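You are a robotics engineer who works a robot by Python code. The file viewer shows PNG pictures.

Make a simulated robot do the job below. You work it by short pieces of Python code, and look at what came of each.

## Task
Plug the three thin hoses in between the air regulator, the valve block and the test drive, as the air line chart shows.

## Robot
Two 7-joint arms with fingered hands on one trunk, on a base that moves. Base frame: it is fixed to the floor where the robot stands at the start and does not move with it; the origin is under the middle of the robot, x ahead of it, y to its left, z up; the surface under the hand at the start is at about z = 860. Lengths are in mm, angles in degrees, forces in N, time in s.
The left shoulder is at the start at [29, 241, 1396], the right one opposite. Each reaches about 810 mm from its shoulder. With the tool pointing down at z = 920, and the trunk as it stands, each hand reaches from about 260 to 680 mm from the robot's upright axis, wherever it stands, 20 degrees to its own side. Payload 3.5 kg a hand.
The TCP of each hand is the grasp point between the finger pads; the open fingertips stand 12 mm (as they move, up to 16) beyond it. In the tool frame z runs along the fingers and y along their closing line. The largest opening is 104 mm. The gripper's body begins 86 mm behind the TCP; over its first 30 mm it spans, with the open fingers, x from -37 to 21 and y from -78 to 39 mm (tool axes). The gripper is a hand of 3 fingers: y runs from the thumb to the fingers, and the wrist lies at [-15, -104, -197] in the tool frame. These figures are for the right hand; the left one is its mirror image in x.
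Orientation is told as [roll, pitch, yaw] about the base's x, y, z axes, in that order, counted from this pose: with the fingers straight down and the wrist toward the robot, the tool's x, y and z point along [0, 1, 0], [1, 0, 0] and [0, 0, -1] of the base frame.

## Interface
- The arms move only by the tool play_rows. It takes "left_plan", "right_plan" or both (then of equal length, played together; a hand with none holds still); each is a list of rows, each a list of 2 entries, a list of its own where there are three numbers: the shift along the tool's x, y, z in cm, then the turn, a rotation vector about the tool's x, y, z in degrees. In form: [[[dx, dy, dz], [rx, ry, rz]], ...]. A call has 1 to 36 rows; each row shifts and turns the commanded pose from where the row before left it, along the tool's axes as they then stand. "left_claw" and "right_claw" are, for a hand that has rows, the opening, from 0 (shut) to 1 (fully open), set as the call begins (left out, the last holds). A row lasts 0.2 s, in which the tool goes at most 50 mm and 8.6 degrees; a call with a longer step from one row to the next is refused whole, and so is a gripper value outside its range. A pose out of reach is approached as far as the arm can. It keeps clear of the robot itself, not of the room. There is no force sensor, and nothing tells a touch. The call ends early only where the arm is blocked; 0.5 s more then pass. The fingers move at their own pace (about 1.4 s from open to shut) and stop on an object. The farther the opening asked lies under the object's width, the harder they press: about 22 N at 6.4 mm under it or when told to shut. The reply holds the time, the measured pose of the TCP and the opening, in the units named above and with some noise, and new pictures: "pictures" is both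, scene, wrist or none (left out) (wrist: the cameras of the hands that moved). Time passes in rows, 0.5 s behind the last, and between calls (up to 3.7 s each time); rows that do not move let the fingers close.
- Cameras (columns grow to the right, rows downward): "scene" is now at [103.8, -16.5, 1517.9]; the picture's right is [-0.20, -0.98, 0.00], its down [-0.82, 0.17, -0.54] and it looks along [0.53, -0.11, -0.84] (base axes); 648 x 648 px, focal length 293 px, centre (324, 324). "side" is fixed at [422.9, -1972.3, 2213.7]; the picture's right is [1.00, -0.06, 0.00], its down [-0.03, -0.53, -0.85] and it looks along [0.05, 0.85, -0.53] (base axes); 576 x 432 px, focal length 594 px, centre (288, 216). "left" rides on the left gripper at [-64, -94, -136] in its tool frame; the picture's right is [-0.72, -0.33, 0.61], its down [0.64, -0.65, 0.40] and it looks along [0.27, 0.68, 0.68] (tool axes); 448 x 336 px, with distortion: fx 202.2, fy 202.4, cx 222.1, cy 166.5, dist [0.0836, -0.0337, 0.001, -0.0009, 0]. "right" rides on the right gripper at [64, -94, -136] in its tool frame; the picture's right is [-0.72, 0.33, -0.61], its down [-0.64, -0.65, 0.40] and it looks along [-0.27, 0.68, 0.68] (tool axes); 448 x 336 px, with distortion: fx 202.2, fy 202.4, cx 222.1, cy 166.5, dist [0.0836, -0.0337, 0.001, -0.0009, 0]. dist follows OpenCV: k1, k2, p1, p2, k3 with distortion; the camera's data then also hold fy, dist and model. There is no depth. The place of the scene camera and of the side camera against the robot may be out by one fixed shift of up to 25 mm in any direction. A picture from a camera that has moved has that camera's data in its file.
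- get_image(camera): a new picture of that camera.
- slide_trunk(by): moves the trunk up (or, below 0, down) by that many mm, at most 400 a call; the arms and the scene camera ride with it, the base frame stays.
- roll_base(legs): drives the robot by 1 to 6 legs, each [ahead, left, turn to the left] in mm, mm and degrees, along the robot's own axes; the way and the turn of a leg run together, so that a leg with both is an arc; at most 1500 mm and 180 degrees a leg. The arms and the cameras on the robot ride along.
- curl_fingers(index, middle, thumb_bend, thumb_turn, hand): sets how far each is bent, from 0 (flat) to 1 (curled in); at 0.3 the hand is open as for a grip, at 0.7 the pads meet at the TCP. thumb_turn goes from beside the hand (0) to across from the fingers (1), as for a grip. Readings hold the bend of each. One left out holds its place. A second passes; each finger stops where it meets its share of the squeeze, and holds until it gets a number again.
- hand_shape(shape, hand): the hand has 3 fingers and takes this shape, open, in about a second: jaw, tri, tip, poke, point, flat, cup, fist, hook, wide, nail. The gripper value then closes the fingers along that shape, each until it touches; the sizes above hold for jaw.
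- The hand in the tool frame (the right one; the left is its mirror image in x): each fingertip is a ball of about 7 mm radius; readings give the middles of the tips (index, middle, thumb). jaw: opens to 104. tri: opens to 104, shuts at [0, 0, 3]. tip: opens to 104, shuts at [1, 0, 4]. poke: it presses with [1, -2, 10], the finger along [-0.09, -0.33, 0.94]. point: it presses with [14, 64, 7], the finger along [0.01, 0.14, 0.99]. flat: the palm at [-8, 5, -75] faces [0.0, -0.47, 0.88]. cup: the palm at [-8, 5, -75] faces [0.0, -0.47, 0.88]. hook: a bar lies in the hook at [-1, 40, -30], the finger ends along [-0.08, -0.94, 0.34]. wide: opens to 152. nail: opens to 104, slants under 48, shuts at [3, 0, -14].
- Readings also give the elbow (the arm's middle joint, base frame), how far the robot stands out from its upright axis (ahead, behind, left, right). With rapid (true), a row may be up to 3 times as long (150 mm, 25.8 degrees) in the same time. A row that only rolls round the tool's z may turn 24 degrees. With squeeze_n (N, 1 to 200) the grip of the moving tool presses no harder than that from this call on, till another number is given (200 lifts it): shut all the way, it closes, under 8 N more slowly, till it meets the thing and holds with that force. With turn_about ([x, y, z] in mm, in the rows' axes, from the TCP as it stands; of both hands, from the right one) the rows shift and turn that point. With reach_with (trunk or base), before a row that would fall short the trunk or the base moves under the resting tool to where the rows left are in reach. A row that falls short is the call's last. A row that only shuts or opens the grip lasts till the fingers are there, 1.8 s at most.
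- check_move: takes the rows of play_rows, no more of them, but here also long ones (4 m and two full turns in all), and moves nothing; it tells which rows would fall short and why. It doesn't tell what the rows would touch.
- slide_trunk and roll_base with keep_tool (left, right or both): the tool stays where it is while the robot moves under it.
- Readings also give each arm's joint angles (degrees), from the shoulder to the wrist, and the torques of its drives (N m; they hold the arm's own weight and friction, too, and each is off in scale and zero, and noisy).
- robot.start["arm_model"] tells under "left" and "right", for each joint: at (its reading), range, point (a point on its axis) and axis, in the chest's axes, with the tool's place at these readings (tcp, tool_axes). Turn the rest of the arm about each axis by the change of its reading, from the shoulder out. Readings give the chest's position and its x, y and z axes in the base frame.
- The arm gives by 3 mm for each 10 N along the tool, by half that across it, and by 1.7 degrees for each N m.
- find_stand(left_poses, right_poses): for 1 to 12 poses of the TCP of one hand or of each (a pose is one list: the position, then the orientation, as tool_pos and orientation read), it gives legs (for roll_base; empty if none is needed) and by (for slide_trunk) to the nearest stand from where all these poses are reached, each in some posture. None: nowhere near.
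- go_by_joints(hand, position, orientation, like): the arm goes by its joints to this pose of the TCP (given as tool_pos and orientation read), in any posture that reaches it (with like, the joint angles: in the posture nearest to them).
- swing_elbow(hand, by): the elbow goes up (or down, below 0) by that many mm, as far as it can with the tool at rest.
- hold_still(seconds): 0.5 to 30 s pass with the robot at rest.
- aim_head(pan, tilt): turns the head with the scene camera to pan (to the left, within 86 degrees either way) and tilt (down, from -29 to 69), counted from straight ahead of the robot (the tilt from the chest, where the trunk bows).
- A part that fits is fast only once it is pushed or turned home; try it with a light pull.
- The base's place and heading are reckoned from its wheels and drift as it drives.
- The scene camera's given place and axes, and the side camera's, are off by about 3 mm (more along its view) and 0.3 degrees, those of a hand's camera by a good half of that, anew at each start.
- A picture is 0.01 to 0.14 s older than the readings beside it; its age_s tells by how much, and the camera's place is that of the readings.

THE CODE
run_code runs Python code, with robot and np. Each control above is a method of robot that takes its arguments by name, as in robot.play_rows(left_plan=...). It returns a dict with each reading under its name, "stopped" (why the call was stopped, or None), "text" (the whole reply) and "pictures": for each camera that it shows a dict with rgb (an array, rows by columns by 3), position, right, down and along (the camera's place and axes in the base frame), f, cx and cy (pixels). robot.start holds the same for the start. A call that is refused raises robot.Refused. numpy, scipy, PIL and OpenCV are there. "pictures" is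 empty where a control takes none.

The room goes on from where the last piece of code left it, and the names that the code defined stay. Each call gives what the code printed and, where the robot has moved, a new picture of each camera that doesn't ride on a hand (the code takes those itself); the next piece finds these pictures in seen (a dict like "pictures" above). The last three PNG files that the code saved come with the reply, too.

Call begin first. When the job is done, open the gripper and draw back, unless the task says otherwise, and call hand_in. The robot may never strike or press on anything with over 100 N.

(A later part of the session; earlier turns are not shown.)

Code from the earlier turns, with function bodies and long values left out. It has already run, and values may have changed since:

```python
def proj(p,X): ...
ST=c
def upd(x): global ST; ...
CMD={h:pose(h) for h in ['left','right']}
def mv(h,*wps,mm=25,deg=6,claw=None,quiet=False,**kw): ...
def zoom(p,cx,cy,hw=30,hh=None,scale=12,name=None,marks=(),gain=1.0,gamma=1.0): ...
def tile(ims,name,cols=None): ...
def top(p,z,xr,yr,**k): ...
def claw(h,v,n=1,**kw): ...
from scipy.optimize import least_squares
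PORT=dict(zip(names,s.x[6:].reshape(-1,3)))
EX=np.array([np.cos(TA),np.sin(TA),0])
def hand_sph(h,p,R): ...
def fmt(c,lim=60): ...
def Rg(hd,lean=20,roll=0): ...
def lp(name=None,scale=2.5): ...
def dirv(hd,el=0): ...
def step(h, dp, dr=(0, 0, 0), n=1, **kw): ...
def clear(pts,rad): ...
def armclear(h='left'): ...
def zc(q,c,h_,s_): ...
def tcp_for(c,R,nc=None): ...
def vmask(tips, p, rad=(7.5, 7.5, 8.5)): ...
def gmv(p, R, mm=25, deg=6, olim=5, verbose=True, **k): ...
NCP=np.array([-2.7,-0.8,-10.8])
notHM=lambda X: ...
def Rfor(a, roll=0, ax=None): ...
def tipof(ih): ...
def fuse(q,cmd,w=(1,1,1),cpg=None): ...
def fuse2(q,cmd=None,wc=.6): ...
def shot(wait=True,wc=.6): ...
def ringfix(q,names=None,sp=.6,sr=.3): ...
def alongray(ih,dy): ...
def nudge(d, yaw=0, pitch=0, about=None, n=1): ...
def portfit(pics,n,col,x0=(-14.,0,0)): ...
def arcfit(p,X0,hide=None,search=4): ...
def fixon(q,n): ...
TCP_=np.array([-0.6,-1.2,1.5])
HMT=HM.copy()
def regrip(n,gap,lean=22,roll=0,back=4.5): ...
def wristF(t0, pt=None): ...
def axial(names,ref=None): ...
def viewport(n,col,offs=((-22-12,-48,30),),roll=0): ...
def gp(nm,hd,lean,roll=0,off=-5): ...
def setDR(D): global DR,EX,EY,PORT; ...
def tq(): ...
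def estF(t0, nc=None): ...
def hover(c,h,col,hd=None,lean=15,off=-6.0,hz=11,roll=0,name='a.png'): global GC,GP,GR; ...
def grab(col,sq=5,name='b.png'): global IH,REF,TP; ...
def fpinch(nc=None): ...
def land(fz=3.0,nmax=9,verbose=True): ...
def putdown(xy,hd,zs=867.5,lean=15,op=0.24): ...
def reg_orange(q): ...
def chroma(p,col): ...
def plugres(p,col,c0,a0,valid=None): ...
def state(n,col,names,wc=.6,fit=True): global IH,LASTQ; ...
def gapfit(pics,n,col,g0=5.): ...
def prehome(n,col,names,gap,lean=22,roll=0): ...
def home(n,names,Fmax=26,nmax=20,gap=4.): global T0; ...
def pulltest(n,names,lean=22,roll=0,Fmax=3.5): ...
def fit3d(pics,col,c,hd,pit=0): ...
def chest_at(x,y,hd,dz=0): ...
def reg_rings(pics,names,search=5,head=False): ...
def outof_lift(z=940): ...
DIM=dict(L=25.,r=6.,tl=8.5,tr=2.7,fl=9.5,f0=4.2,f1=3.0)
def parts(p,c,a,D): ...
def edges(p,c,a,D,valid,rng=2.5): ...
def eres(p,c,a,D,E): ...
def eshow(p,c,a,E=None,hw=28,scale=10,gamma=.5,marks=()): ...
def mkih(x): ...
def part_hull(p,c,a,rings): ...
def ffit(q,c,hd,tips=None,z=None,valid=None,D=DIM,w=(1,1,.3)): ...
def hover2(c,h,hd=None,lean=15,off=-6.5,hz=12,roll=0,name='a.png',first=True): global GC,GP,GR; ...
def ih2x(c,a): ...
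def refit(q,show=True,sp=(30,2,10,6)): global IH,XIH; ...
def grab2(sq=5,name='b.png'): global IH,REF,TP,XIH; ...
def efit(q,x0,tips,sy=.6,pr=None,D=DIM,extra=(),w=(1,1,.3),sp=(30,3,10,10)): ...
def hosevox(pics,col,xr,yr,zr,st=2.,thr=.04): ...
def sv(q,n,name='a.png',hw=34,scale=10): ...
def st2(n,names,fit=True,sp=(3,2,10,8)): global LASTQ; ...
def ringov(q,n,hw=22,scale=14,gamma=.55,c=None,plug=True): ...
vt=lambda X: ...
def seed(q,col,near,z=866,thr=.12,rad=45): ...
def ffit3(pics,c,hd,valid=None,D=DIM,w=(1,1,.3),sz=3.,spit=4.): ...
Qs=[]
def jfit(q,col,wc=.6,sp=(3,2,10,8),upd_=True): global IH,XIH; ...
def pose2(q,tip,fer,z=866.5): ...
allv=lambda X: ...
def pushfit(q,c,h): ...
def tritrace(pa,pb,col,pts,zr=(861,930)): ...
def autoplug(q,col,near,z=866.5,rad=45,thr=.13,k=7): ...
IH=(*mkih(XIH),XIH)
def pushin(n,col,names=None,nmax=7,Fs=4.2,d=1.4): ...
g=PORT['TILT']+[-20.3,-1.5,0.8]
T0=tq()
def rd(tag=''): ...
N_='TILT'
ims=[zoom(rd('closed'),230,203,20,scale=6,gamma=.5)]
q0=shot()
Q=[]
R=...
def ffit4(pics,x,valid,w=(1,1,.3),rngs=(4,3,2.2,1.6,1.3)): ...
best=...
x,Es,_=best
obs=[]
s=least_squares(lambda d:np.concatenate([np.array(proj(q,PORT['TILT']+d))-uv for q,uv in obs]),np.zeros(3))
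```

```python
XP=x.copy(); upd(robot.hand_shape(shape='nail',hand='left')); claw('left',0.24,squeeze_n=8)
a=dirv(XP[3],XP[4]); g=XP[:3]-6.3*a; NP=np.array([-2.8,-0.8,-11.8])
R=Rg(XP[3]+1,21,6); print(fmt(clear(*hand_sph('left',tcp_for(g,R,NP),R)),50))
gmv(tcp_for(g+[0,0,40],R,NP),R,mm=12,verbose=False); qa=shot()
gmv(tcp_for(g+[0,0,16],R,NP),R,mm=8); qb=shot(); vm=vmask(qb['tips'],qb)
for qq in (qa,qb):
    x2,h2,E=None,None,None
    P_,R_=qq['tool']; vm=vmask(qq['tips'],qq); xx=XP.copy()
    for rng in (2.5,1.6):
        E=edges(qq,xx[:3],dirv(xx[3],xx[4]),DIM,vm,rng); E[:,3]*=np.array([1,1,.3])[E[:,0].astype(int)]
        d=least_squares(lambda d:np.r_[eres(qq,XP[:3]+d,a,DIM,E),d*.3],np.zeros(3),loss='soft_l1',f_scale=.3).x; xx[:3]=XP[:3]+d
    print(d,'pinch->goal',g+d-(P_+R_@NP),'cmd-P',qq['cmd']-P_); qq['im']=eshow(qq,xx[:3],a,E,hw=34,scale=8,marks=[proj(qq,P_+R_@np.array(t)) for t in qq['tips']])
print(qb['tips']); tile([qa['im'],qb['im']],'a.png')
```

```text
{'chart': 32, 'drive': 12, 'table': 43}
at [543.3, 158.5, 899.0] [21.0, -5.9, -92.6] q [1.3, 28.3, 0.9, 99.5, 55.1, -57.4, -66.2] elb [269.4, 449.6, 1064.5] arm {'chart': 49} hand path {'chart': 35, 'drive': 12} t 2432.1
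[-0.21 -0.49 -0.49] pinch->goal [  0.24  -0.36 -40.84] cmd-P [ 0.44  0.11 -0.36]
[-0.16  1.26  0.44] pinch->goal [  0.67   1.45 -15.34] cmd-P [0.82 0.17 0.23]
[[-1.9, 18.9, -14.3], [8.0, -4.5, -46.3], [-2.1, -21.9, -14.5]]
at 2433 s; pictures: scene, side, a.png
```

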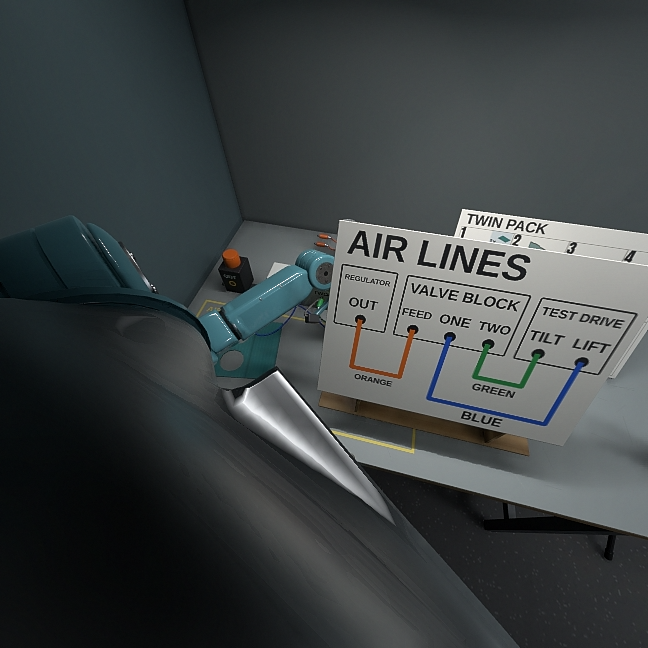

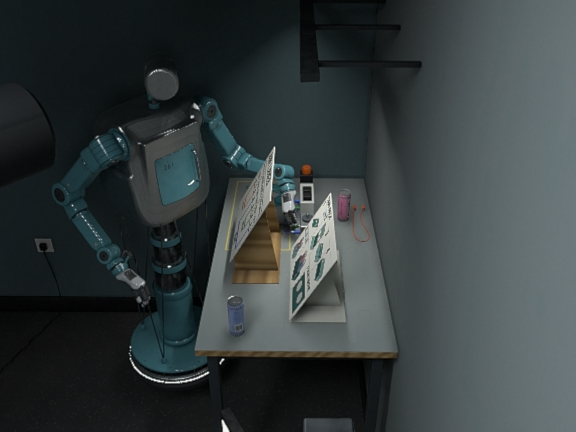

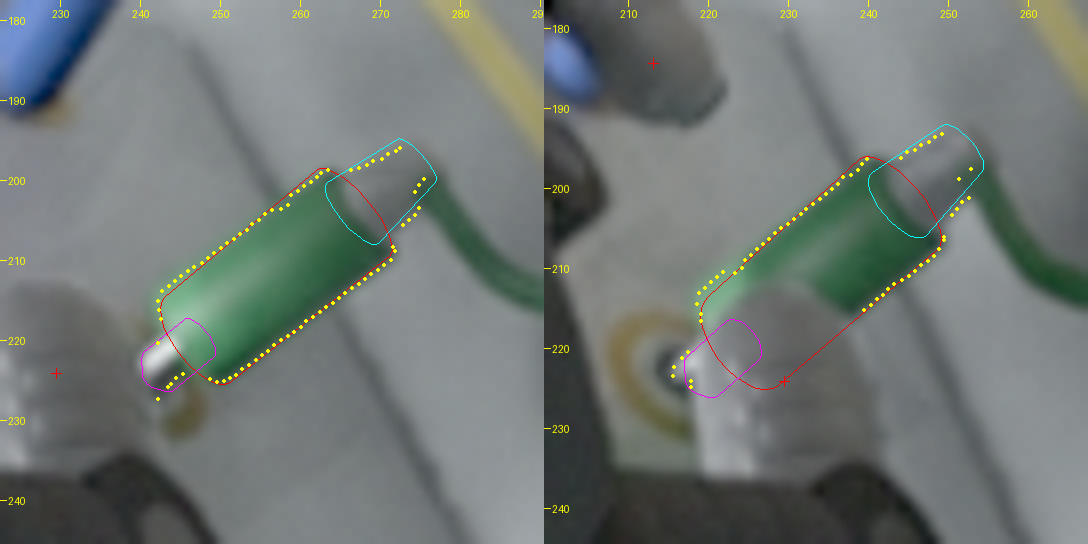

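```python
step('left',[0.3,0.5,-15.8],n=5); q=shot(); q['tips']=ST['left_fingertips']; P_,R_=q['tool']; vm=vmask(q['tips'],q); xx=XP.copy()
for rng in (2.5,1.6):
    E=edges(q,xx[:3],a,DIM,vm,rng); E[:,3]*=np.array([1,1,.3])[E[:,0].astype(int)]
    d=least_squares(lambda d:np.r_[eres(q,XP[:3]+d,a,DIM,E),d*.3],np.zeros(3),loss='soft_l1',f_scale=.3).x; xx[:3]=XP[:3]+d
XIH=ih2x(R_.T@(xx[:3]-P_),R_.T@a); print(d,'in hand now',XIH,q['tips'])
i1=eshow(q,xx[:3],a,E,hw=28,scale=9,marks=[proj(q,P_+R_@np.array(t)) for t in q['tips']]); ims=[i1]
if abs(XIH[1]+1)<1.8 and abs(XIH[2]+11.8)<1.3 and len(E)>30:
    T0=tq(); claw('left',0.0,squeeze_n=6); q=shot(); q['tips']=ST['left_fingertips']; ims.append(jfit(q,'green',wc=.3)); print(ST['left_gripper_width'],q['tips'],estF(T0))
tile(ims,'a.png')
```

```text
[ 0.16  0.69 -2.13] in hand now [ 5.46 -0.98 -9.7   2.27  7.88] [[-1.9, 18.9, -14.3], [8.0, -4.5, -46.3], [-2.1, -21.9, -14.5]]
at 2435 s; pictures: scene, side, a.png
```

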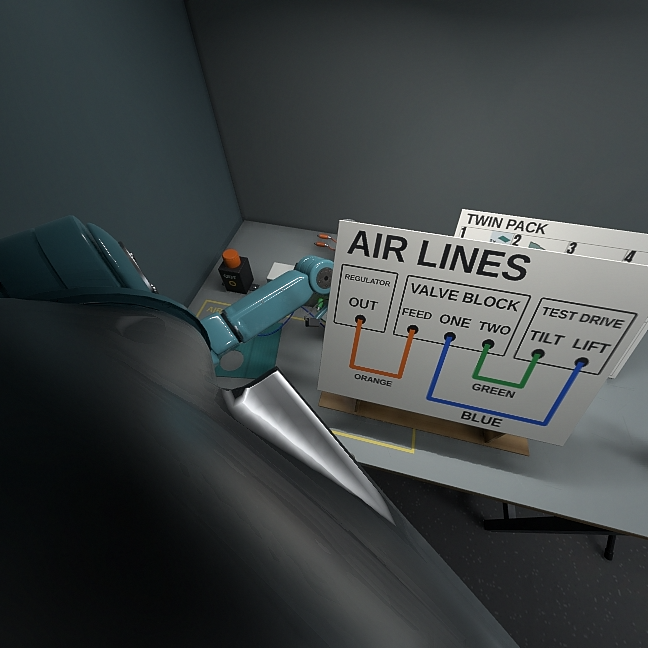

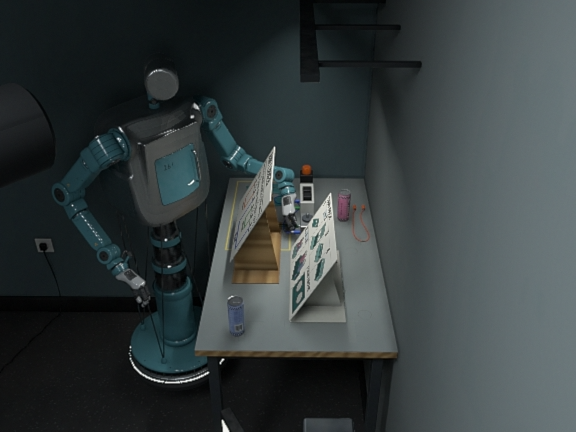

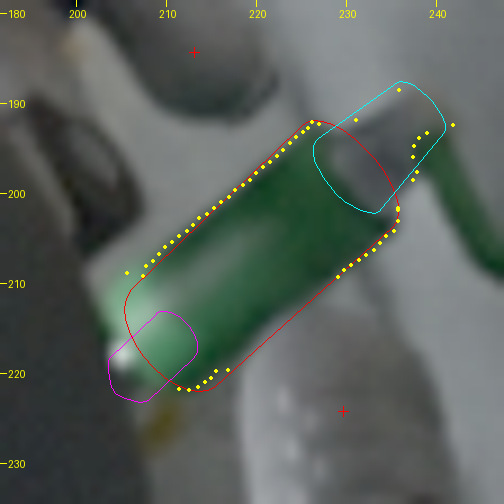

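```python
step('left',[-.5,0,-2.1]); XIH=np.array([6.2,-1,-11.7,1.,6.]); T0=tq(); claw('left',0.0,squeeze_n=6); q=shot(); q['tips']=ST['left_fingertips']; print(ST['left_gripper_width'],q['tips'],estF(T0))
im=jfit(q,'green',wc=.3); P_,R_=q['tool']; print(P_+R_@tipof(IH)-PORT['TILT'],np.degrees(R_@IH[1])); tile([im,ringov(q,'TILT',hw=24,scale=9,c=(219,208))],'a.png')
```

```text
6.5 [[-2.9, 10.1, -13.4], [9.3, -4.8, -55.5], [-3.1, -13.9, -14.8]] [0.17 2.68 1.14]
  in hand [ 7.1  -1.18 -9.4   2.12  9.66] y0 -1.1
[ 1.55  1.42 -5.11] [56.04 -3.52 11.39]
at 2437 s; pictures: scene, side, a.png
```

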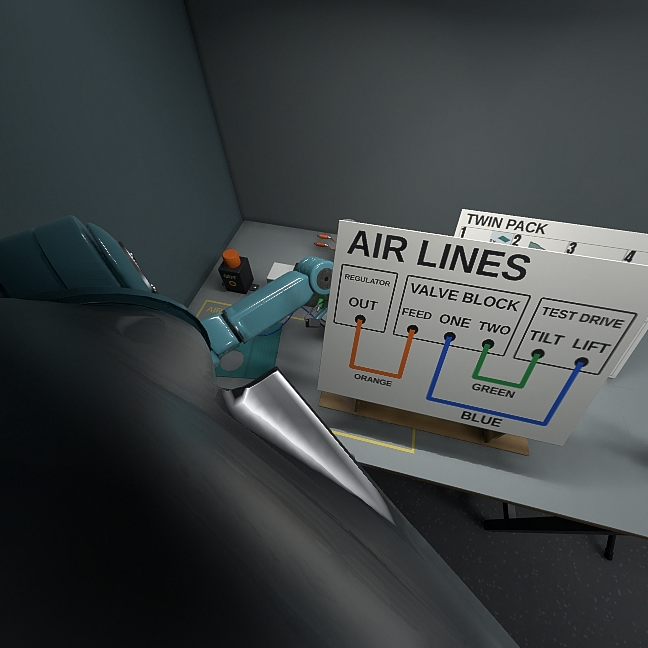

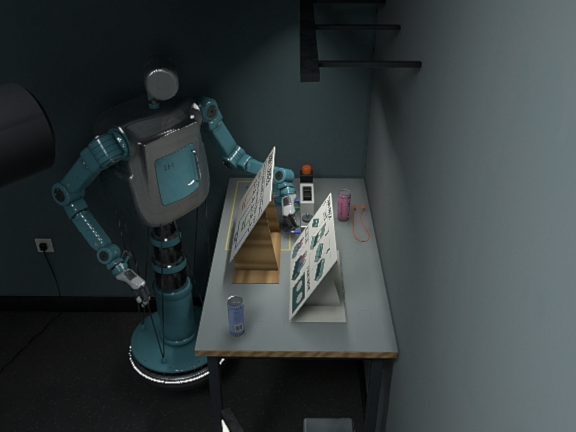

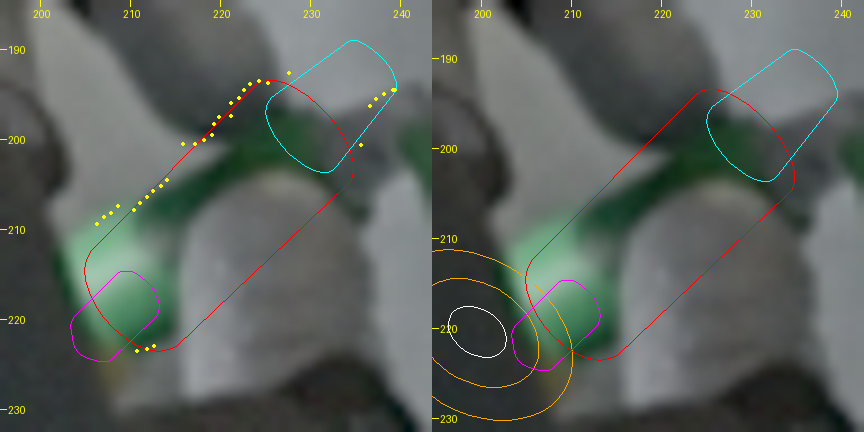

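```python
q=fuse2(lp()); q['tips']=ST['left_fingertips']; XIH=np.array([5,-1.2,-7.,0.,-10.]); i1=jfit(q,'green',wc=.4,sp=(5,4,10,20)); i1=jfit(q,'green',wc=.4,sp=(5,4,10,20))
P_,R_=q['tool']; c=P_+R_@IH[0]; a=R_@IH[1]; print(c,np.degrees(np.arcsin(a[2])),P_+R_@tipof(IH)-PORT['TILT'],ST['left_gripper_width'])
tile([i1,zoom(q,222,208,30,scale=7,gamma=.5)],'a.png')
```

```text
in hand [  8.03  -1.15  -4.17   1.14 -14.02] y0 -1.1
  in hand [  8.07  -1.09  -4.03  -0.73 -17.13] y0 -1.1
[545.51 161.14 889.19] 37.78792564561707 [-1.44  3.57  2.37] 6.5
at 2437 s; pictures: a.png
```

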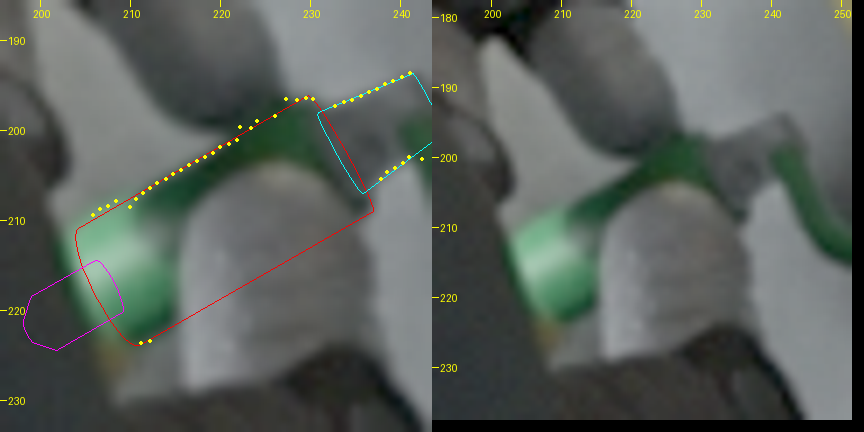

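```python
NG=np.array([-2.7,-1.1,-4.1]); p,R=CMD['left']; g=p+R@NG; print(g)
R1=Rg(0,16,4); R2=Rg(2,10,0)
mv('left',(tcp_for(g+[-8,5,-2],R1,NG),R1),(tcp_for([522,176,871],R2,NG),R2),mm=6,deg=3,quiet=True); qa=fuse2(lp())
step('left',[0,0,-3]); qb=fuse2(lp()); print(ST['left_gripper_width'],fpinch(NG)); claw('left',0.22,squeeze_n=5); step('left',[2,0,34],n=4); qc=shot()
tile([zoom(q,228,208,36,scale=6,gamma=.5) for q in (qa,qb)],'b.png'); top(qc,866.5,(480,570),(130,230),s=7,gamma=.6).save('a.png'); print(autoplug(qc,'green',[526,175]))
```

```text
[540.22 161.14 884.2 ]
6.6 [521.41 177.1  867.83]
(array([529.53, 177.98, 866.5 ]), 178.41311799331208, 278)
at 2443 s; pictures: scene, side, b.png, a.png
```

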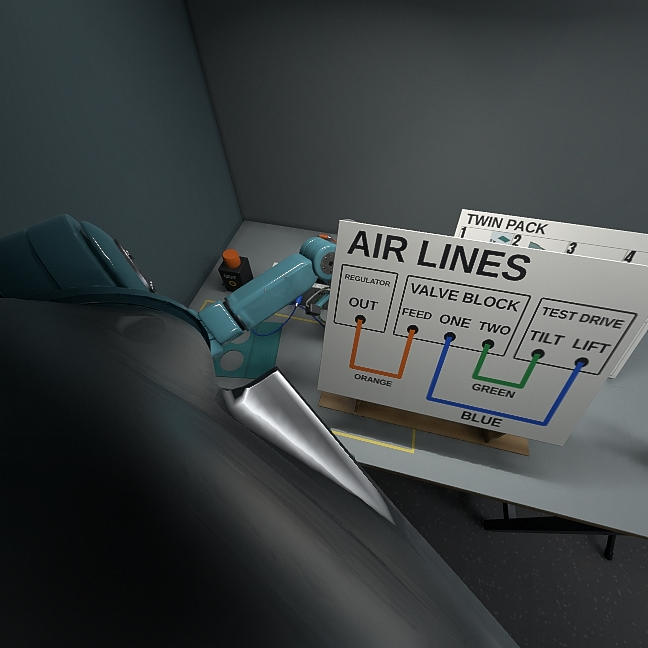

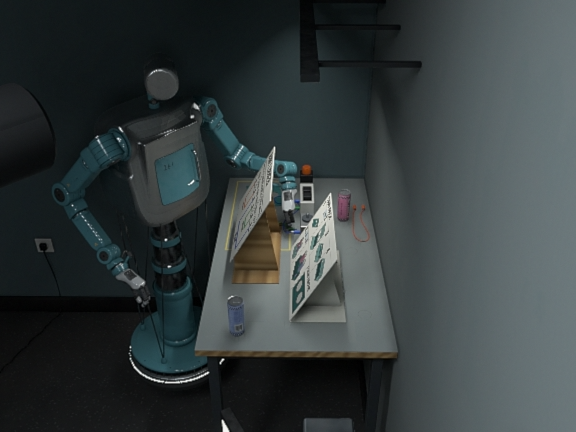

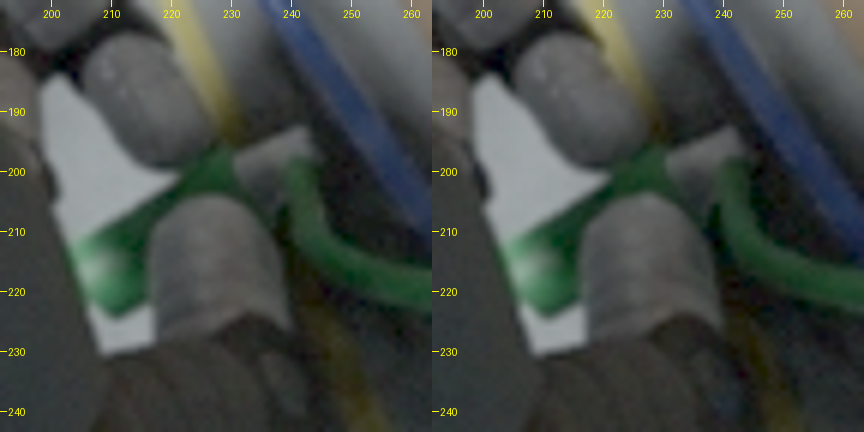

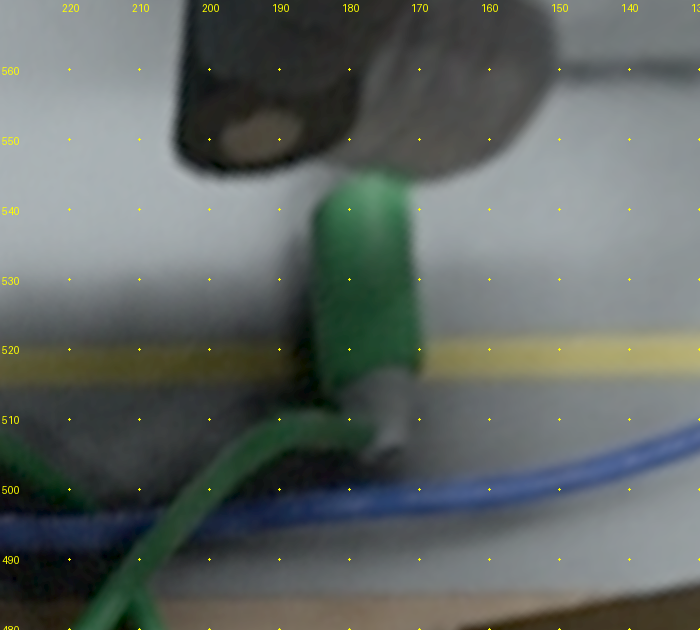

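```python
R=Rg(4,14,0); gmv(tcp_for([522,185,925],R,NCP),R,mm=10,verbose=False); qb=shot()
x,Es=ffit3([qc,qb],[529,178,866.5],3,valid=lambda X:notHM(X)&(X[:,0]>243),sz=1.,spit=1); print(x)
hover2(np.array([x[0],x[1],x[2]]),x[3],lean=14,off=-7.0,first=False); print(fmt(armclear(),50))
```

```text
[525.07 180.83 871.93   4.5    0.55]
plug [524.4  181.31 871.93] 6.4 pinch->goal [ -0.55  -0.02 -12.39] cmd-P [ 0.12 -0.29 -0.38]
{'chart': 38}
at 2447 s; pictures: scene, side, a.png
```

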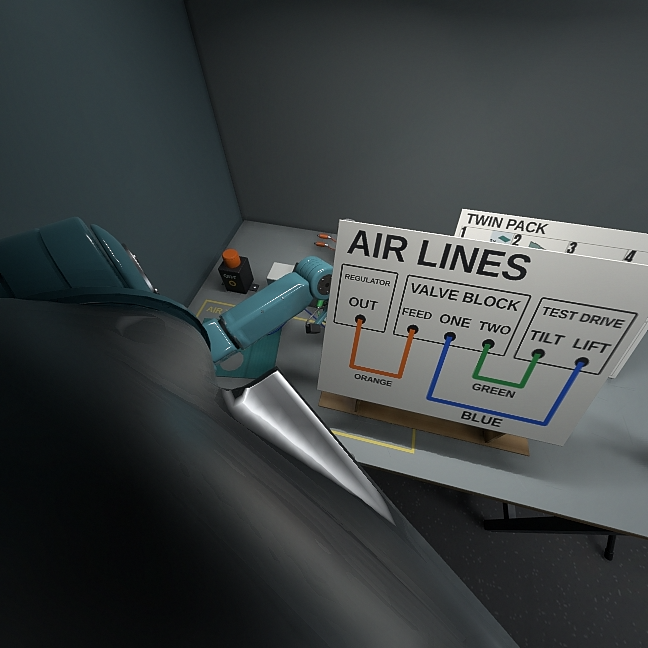

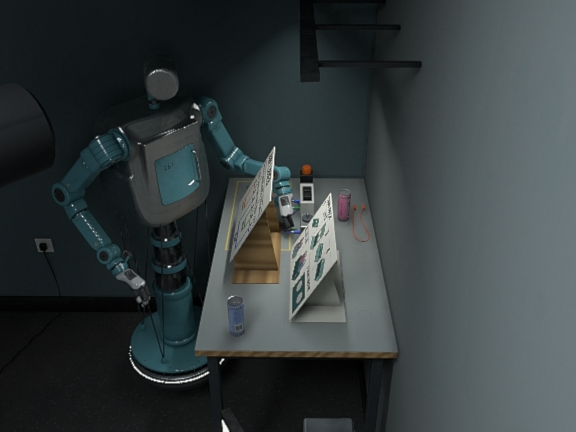

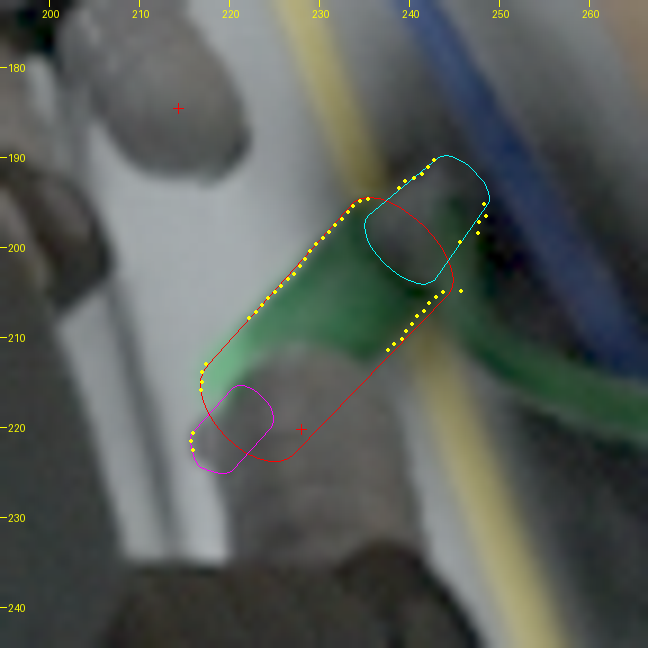

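```python
qh=shot(); vmh=vmask(qh['tips'],qh)
def ffit5(pv,x,w=(1,1,.3),rngs=(3,2.2,1.6,1.3),zp=None):
    x=np.array(x,float); mk=lambda x:(x[:3],dirv(x[3],x[4]))
    for rng in rngs:
        Es=[edges(q,*mk(x),DIM,v,rng) for q,v in pv]
        for E in Es: E[:,3]*=np.array(w)[E[:,0].astype(int)]
        x0=x.copy(); s=least_squares(lambda d:np.r_[np.concatenate([eres(q,*mk(x0+d),DIM,E) for (q,v),E in zip(pv,Es)]),d*[.05,.05,.05,.02,.02],(x0[4]+d[4])*.1,0 if zp is None else (x0[2]+d[2]-zp)*10],np.zeros(5),loss='soft_l1',f_scale=.3); x=x0+s.x
    return x,Es,round(s.cost/len(s.fun),3)
pv=[(qb,notHM),(qh,vmh),(qc,vmask(qc['tips'],qc))]
for sub in (pv[:2],pv[1:],pv): x,Es,cs=ffit5(sub,[528,178.5,867.5,4,0]); print(x,cs)
for p_ in pv: print(ffit5([p_],[528,178.5,867,4,0],zp=867.)[0])
tile([eshow(q,x[:3],dirv(x[3],x[4]),E,hw=28,scale=8) for (q,v),E in zip(pv,Es)],'a.png',3)
```

```text
[528.47 178.08 867.54   6.34   1.09] 0.01
[524.91 180.37 870.79   6.17   1.11] 0.02
[526.65 179.29 869.29   6.19   1.67] 0.023
[528.32 177.76 867.     8.01   4.43]
[528.35 177.71 867.     6.68   0.58]
[527.99 178.16 867.     6.78   2.16]
at 2447 s; pictures: scene, side, a.png
```

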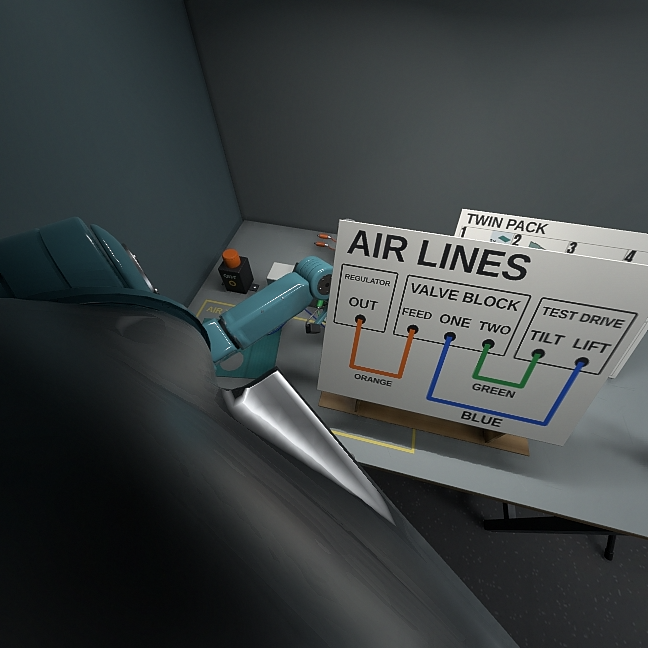

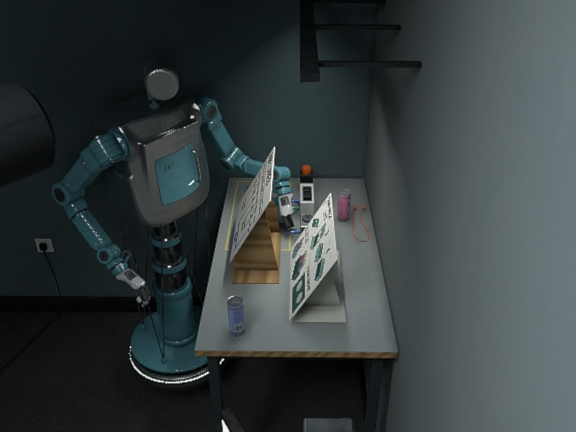

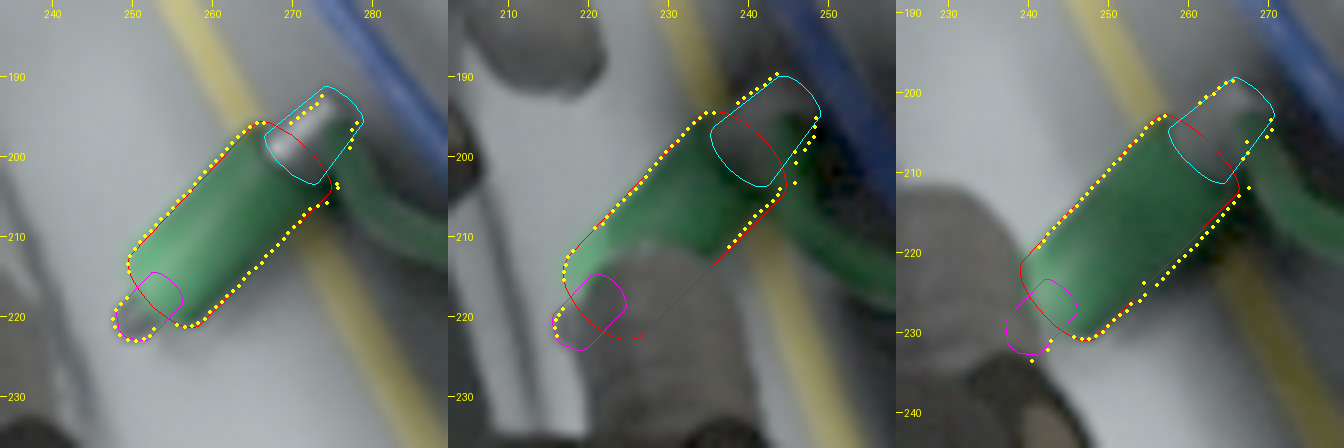

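```python
hover2(np.array([528.2,177.9,867.2]),6.5,hd=8,lean=14,off=-7.0,first=False)
ok=land(fz=3.5); print(ok)
if ok: grab2()
```

```text
plug [528.88 177.77 867.2 ] 6.9 pinch->goal [  1.15  -0.3  -12.25] cmd-P [ 0.49 -0.13 -0.24]
   dz 0.5 pinch [520.54 176.35 867.8 ] F [-0.23 -0.27 -0.  ]
   dz -0.5 pinch [521.02 176.64 866.42] F [-0.21 -0.03  0.35]
   dz -1.5 pinch [521.74 177.01 866.19] F [-0.12 -0.4  -0.16]
   dz -2.5 pinch [522.34 176.44 865.46] F [-0.45 -0.04 -0.03]
   dz -3.5 pinch [522.45 176.28 865.18] F [-0.14 -0.39 -1.67]
   dz -4.5 pinch [522.33 176.34 864.98] F [-0.4   1.33 -2.68]
   dz -5.5 pinch [521.28 176.26 864.11] F [-0.05  0.11 -5.53]
True
closed w 9.6 prior [  8.57  -1.96 -14.13   1.19  13.93] tips [-3.5, 10.7, -14.7] [-3.2, -12.7, -16.4]
  in hand [  6.35  -0.13 -11.87   0.5   14.11] sd [0.6  0.52 0.6  4.08 4.09] n 40 cost 0.55
  in hand [  7.18  -0.31 -11.06  -2.11  11.85] sd [0.61 0.47 0.55 2.48 2.55] n 44 cost 0.37
lifted w 9.1
at 2456 s; pictures: scene, side, a.png, b.png
```

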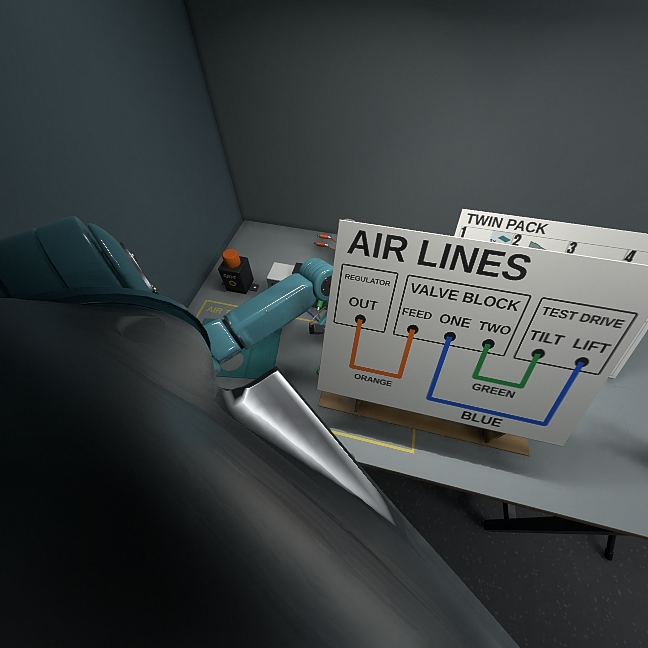

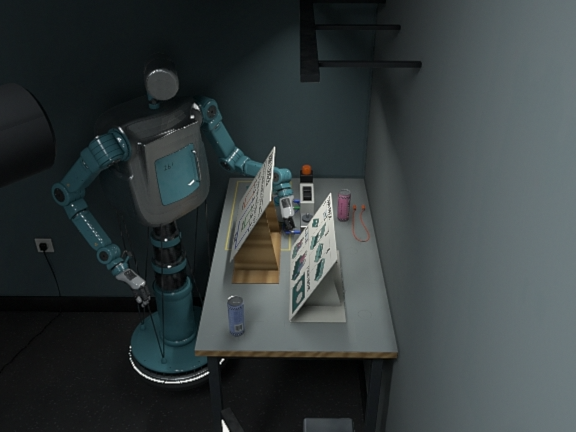

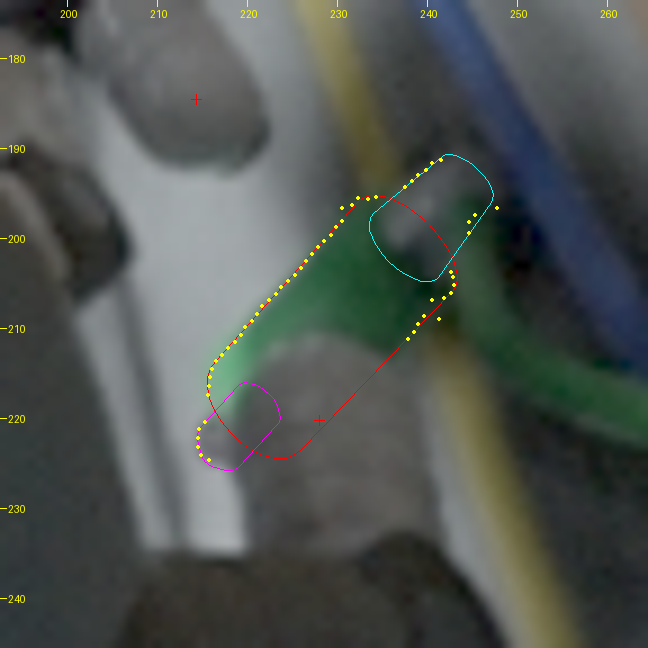

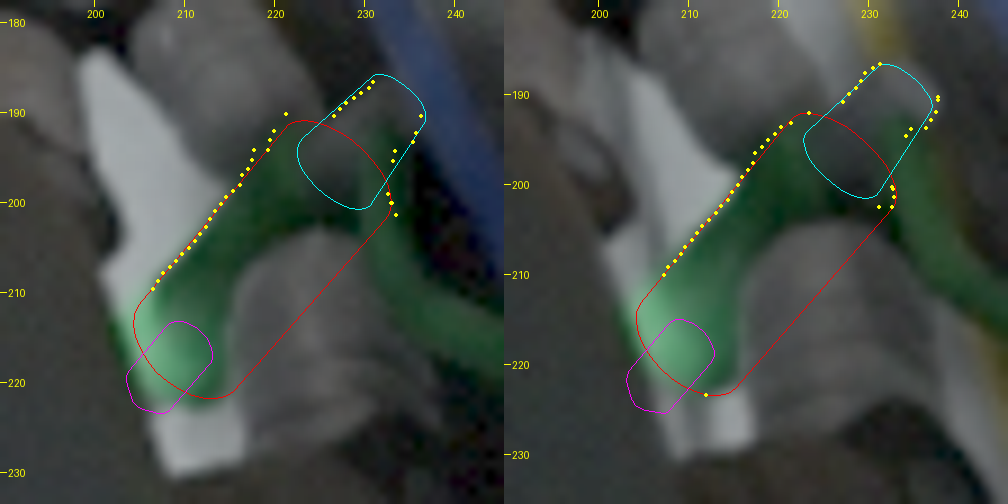

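```python
step('left',[0,0,-7],n=2); ims=[]
for sq in (8,12,16,20):
    claw('left',0.0,squeeze_n=sq); upd(robot.hold_still(seconds=1.0)); q=shot(wait=False); q['tips']=ST['left_fingertips']; print(sq,ST['left_gripper_width'],q['tips'][0],q['tips'][2],end=' '); ims.append(jfit(q,'green',wc=.3))
    if XIH[2]>-9.5: break
tile(ims,'a.png',4)
```

```text
8 9.2 [-3.0, 10.9, -14.2] [-2.1, -13.4, -14.9]   in hand [  6.52  -0.45 -11.16  -2.84  10.01] y0 -0.4
12 8.8 [-4.3, 10.7, -14.2] [-2.1, -13.4, -14.9]   in hand [  6.23  -0.62 -11.07  -3.38   8.01] y0 -0.6
16 7.9 [-4.3, 10.7, -14.2] [-2.1, -13.4, -14.9]   in hand [  5.92  -0.57 -11.06  -3.6    9.49] y0 -0.6
20 7.8 [-4.3, 10.7, -14.2] [-2.8, -12.9, -15.1]   in hand [  5.95  -0.36 -10.7   -3.1    9.73] y0 -0.3
at 2463 s; pictures: scene, side, a.png
```

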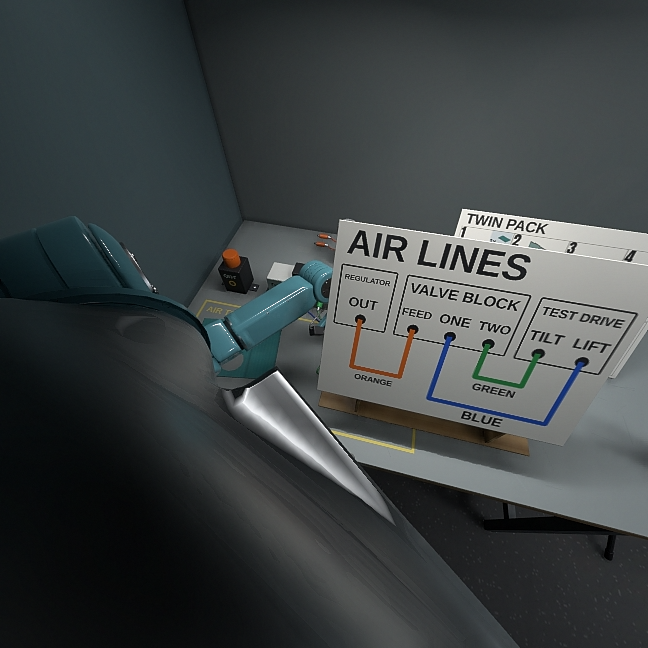

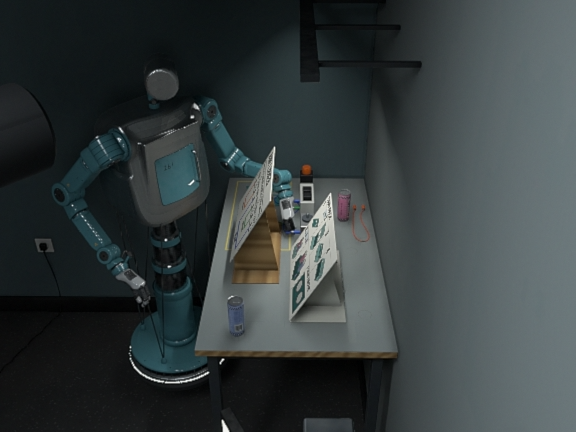

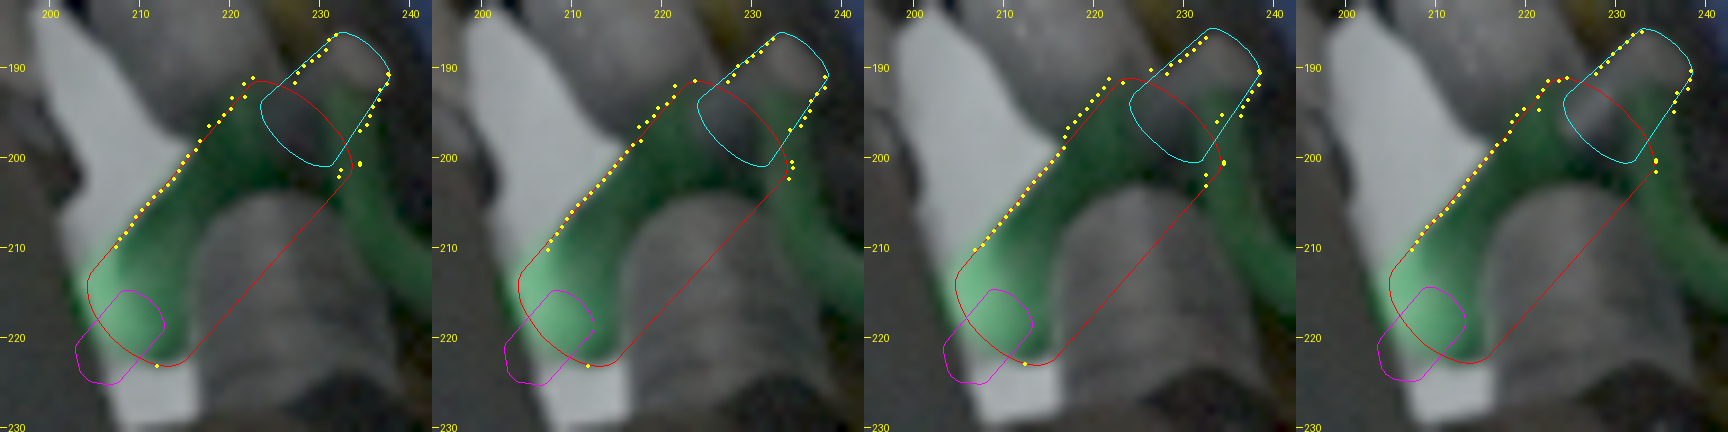

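```python
claw('left',0.0,squeeze_n=5); XIH=np.array([6.0,-.4,-10.8,-1.5,11.3]); IH=(*mkih(XIH),XIH)
R=Rfor(IH[1],4); gmv(tcp_for([527,170,890],R,NCP),R,mm=8,verbose=False); qa=shot(); i1=jfit(qa,'green',wc=.3,sp=(3,2,3,3))
OFF=np.array([0,.8,.5])
R=Rfor(IH[1],9); gmv(tcp_for(PORT['TILT']+OFF-8*EX,R,tipof(IH)),R,mm=7); qb=shot(); i2=jfit(qb,'green',wc=.3,sp=(3,2,3,3)); T0=tq()
e,yp,q=st2('TILT',None,fit=False); e=e-OFF
nudge([-4.0-e[0],-.5*e[1],-.5*e[2]],-.5*yp[0],-.5*yp[1],n=2); e1,yp,q=st2('TILT',None,fit=False); ims=[ringov(q,'TILT',hw=18,scale=12,c=(210,220))]
nudge([2.3,0,0]); e2,yp,q=st2('TILT',None,fit=False); ims+=[ringov(q,'TILT',hw=18,scale=12,c=(210,220)),zoom(q,210,220,18,scale=12,gamma=.55)]
tile([i1,i2,jfit(q,'green',wc=.3,upd_=False)]+ims,'a.png',3)
```

```text
in hand [  6.85  -1.16 -10.66  -0.62  11.74] y0 -1.2
at [532.6, 154.8, 891.0] [12.1, -9.0, -91.0] q [3.3, 28.7, 1.1, 95.0, 62.7, -61.0, -65.2] elb [274.2, 444.1, 1070.2] arm {} hand path {'chart': 34, 'drive': 15} t 2465.9
  in hand [  7.17  -0.81 -10.24  -0.3   11.64] y0 -0.7
tip [-7.56 -0.37  0.43] yaw/pitch [-0.48  0.28] cmd-P [-0.05  0.55 -0.15] fix None w 7.5 F 0.0 thumb [-3.2, -13.7, -14.1]
tip [-4.56  1.41  0.58] yaw/pitch [0.08 0.22] cmd-P [ 0.48 -0.5  -0.24] fix None w 7.5 F 0.0 thumb [-3.2, -13.7, -14.1]
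tip [-0.91  0.54  0.35] yaw/pitch [0.07 0.17] cmd-P [-0.85  0.37 -0.03] fix None w 7.5 F 0.1 thumb [-3.2, -13.7, -14.1]
  in hand [  7.22  -0.77 -10.18  -0.11  11.79] y0 -0.7
at 2469 s; pictures: scene, side, a.png
```

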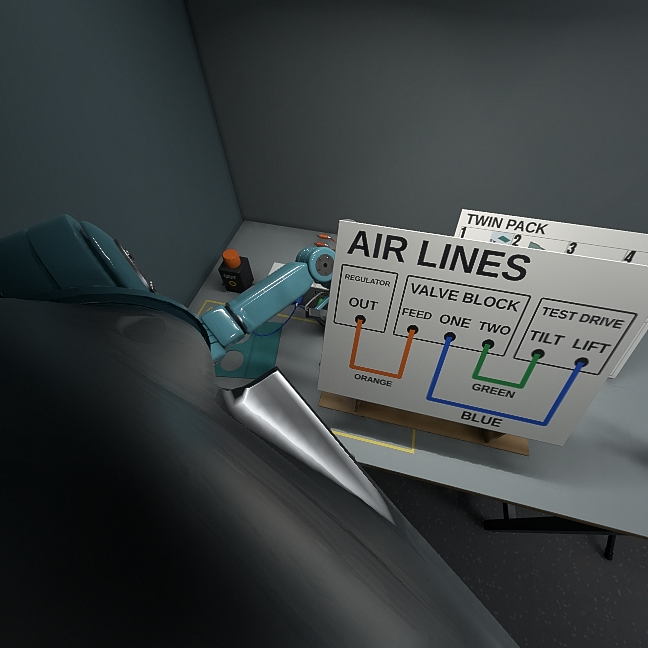

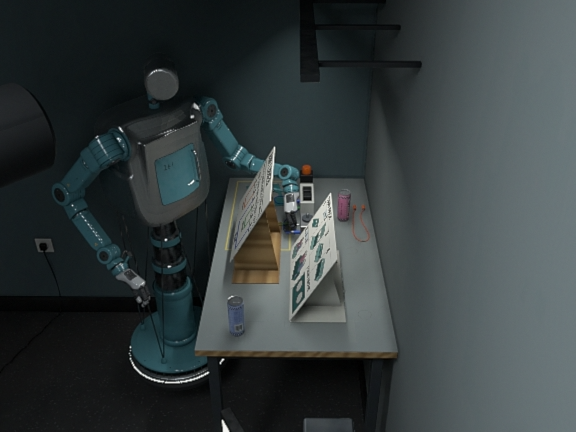

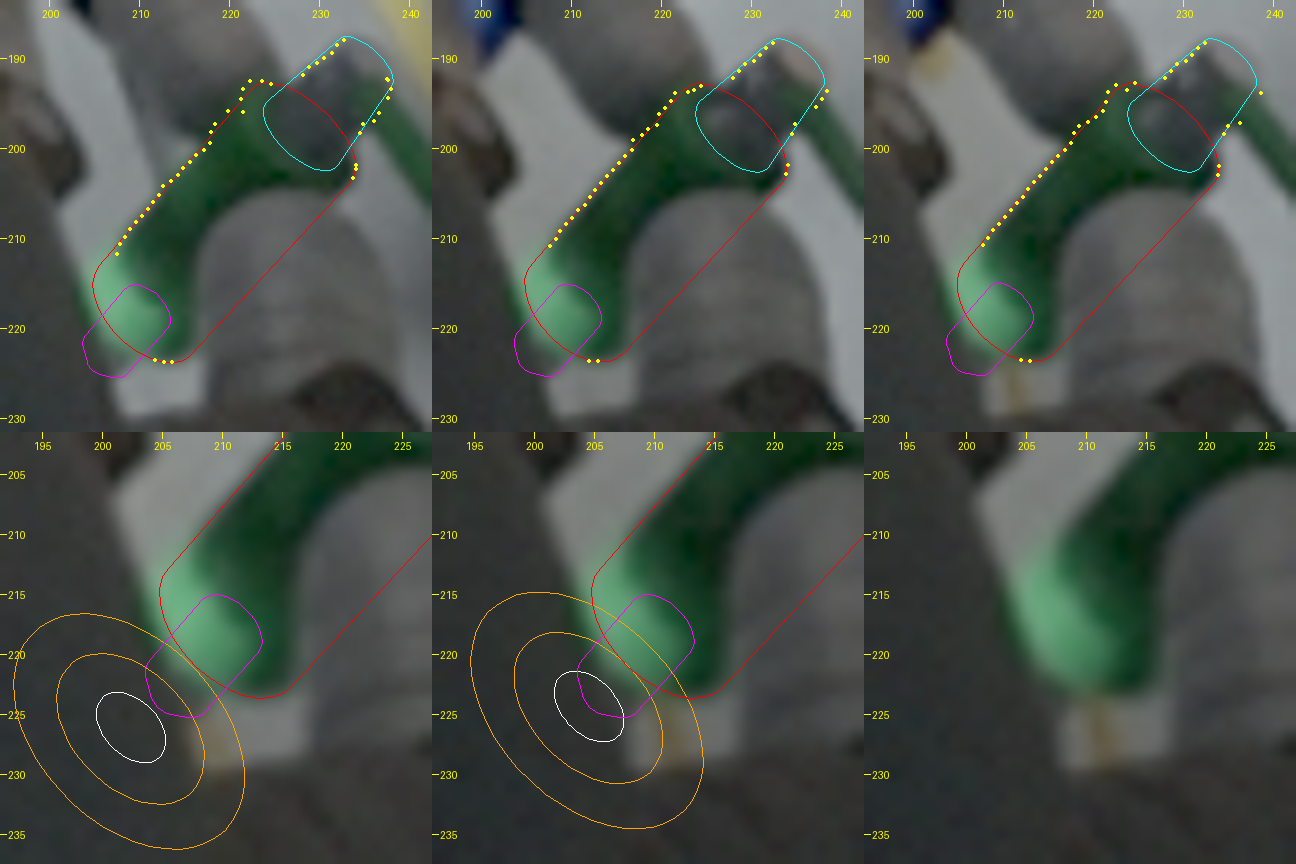

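```python
def pstep(n,col,d,lat=(0,0),tag='',ims=None,wait=False,off=None):
    off=OFF if off is None else off
    if d or any(lat): nudge([d,*lat])
    q=shot(wait=wait,wc=0); q['tips']=ST['left_fingertips']; F=wristF(T0); F3=estF(T0)
    import io,contextlib
    with contextlib.redirect_stdout(io.StringIO()): jfit(q,col,wc=.25,sp=(3,2,3,3))
    P_,R_=q['tool']; e=P_+R_@tipof(IH)-PORT[n]-off; a=np.degrees(R_@IH[1]); pin=P_+R_@(IH[0]-XIH[0]*IH[1])-PORT[n]-off
    print(tag,'F',round(F,1),F3.round(1),'tip',e.round(1),'pinch',pin.round(1),'dir',a[1:].round(1),'ih',XIH.round(1),'w',ST['left_gripper_width'])
    if ims is not None: ims.append(ringov(q,n,hw=22,scale=6,c=(219,210)))
    return F,F3,e,pin,a[1:]
T0=tq(); ims=[]; nudge([0,0,.4])
for i in range(5):
    F,F3,e,pin,a=pstep('TILT','green',1.4,ims=ims)
    if F>1.9: break
NPn=IH[0]-XIH[0]*IH[1]; nudge([0,0,0],0,7,about=NPn,n=3); XIH[4]+=6; IH=(*mkih(XIH),XIH)
pstep('TILT','green',0,ims=ims,wait=True,tag='leaned'); print(fmt(armclear(),50),fmt(clear(*hand_sph('left',*CMD['left'])),40)); tile(ims,'a.png',4)
```

```text
F -0.2 [-0.3  0.7  1.2] tip [-0.3 -0.4 -0.4] pinch [-29.   -0.5  -0.5] dir [0.2 0.3] ih [  7.2  -0.8 -10.2  -0.5  11.5] w 7.5
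 F 0.9 [ 1.1 -0.3 -0.6] tip [ 1.3 -0.4 -0.8] pinch [-27.5  -0.5  -1. ] dir [0.1 0.3] ih [  7.3  -0.6 -10.   -0.4  11.5] w 7.5
 F 1.0 [1.2 0.2 0.4] tip [ 1.6 -0.2 -0.9] pinch [-27.2  -0.4  -1.1] dir [0.3 0.5] ih [  7.2  -0.6 -10.   -0.6  11.3] w 7.5
 F 2.3 [2.5 0.5 0.2] tip [ 2.  -0.5 -0.6] pinch [-26.3  -0.2  -1. ] dir [-0.6  0.8] ih [ 6.8 -0.5 -9.9  0.4 11.1] w 8.0
leaned F 1.3 [ 1.5 -0.4 -0.4] tip [ 3.3  0.1 -0.1] pinch [-25.1   0.5   1.1] dir [-0.8 -2.4] ih [  6.9  -0.9 -10.7  -1.3  21.3] w 8.4
{} {'chart': 37, 'drive': 9}
at 2473 s; pictures: scene, side, a.png
```

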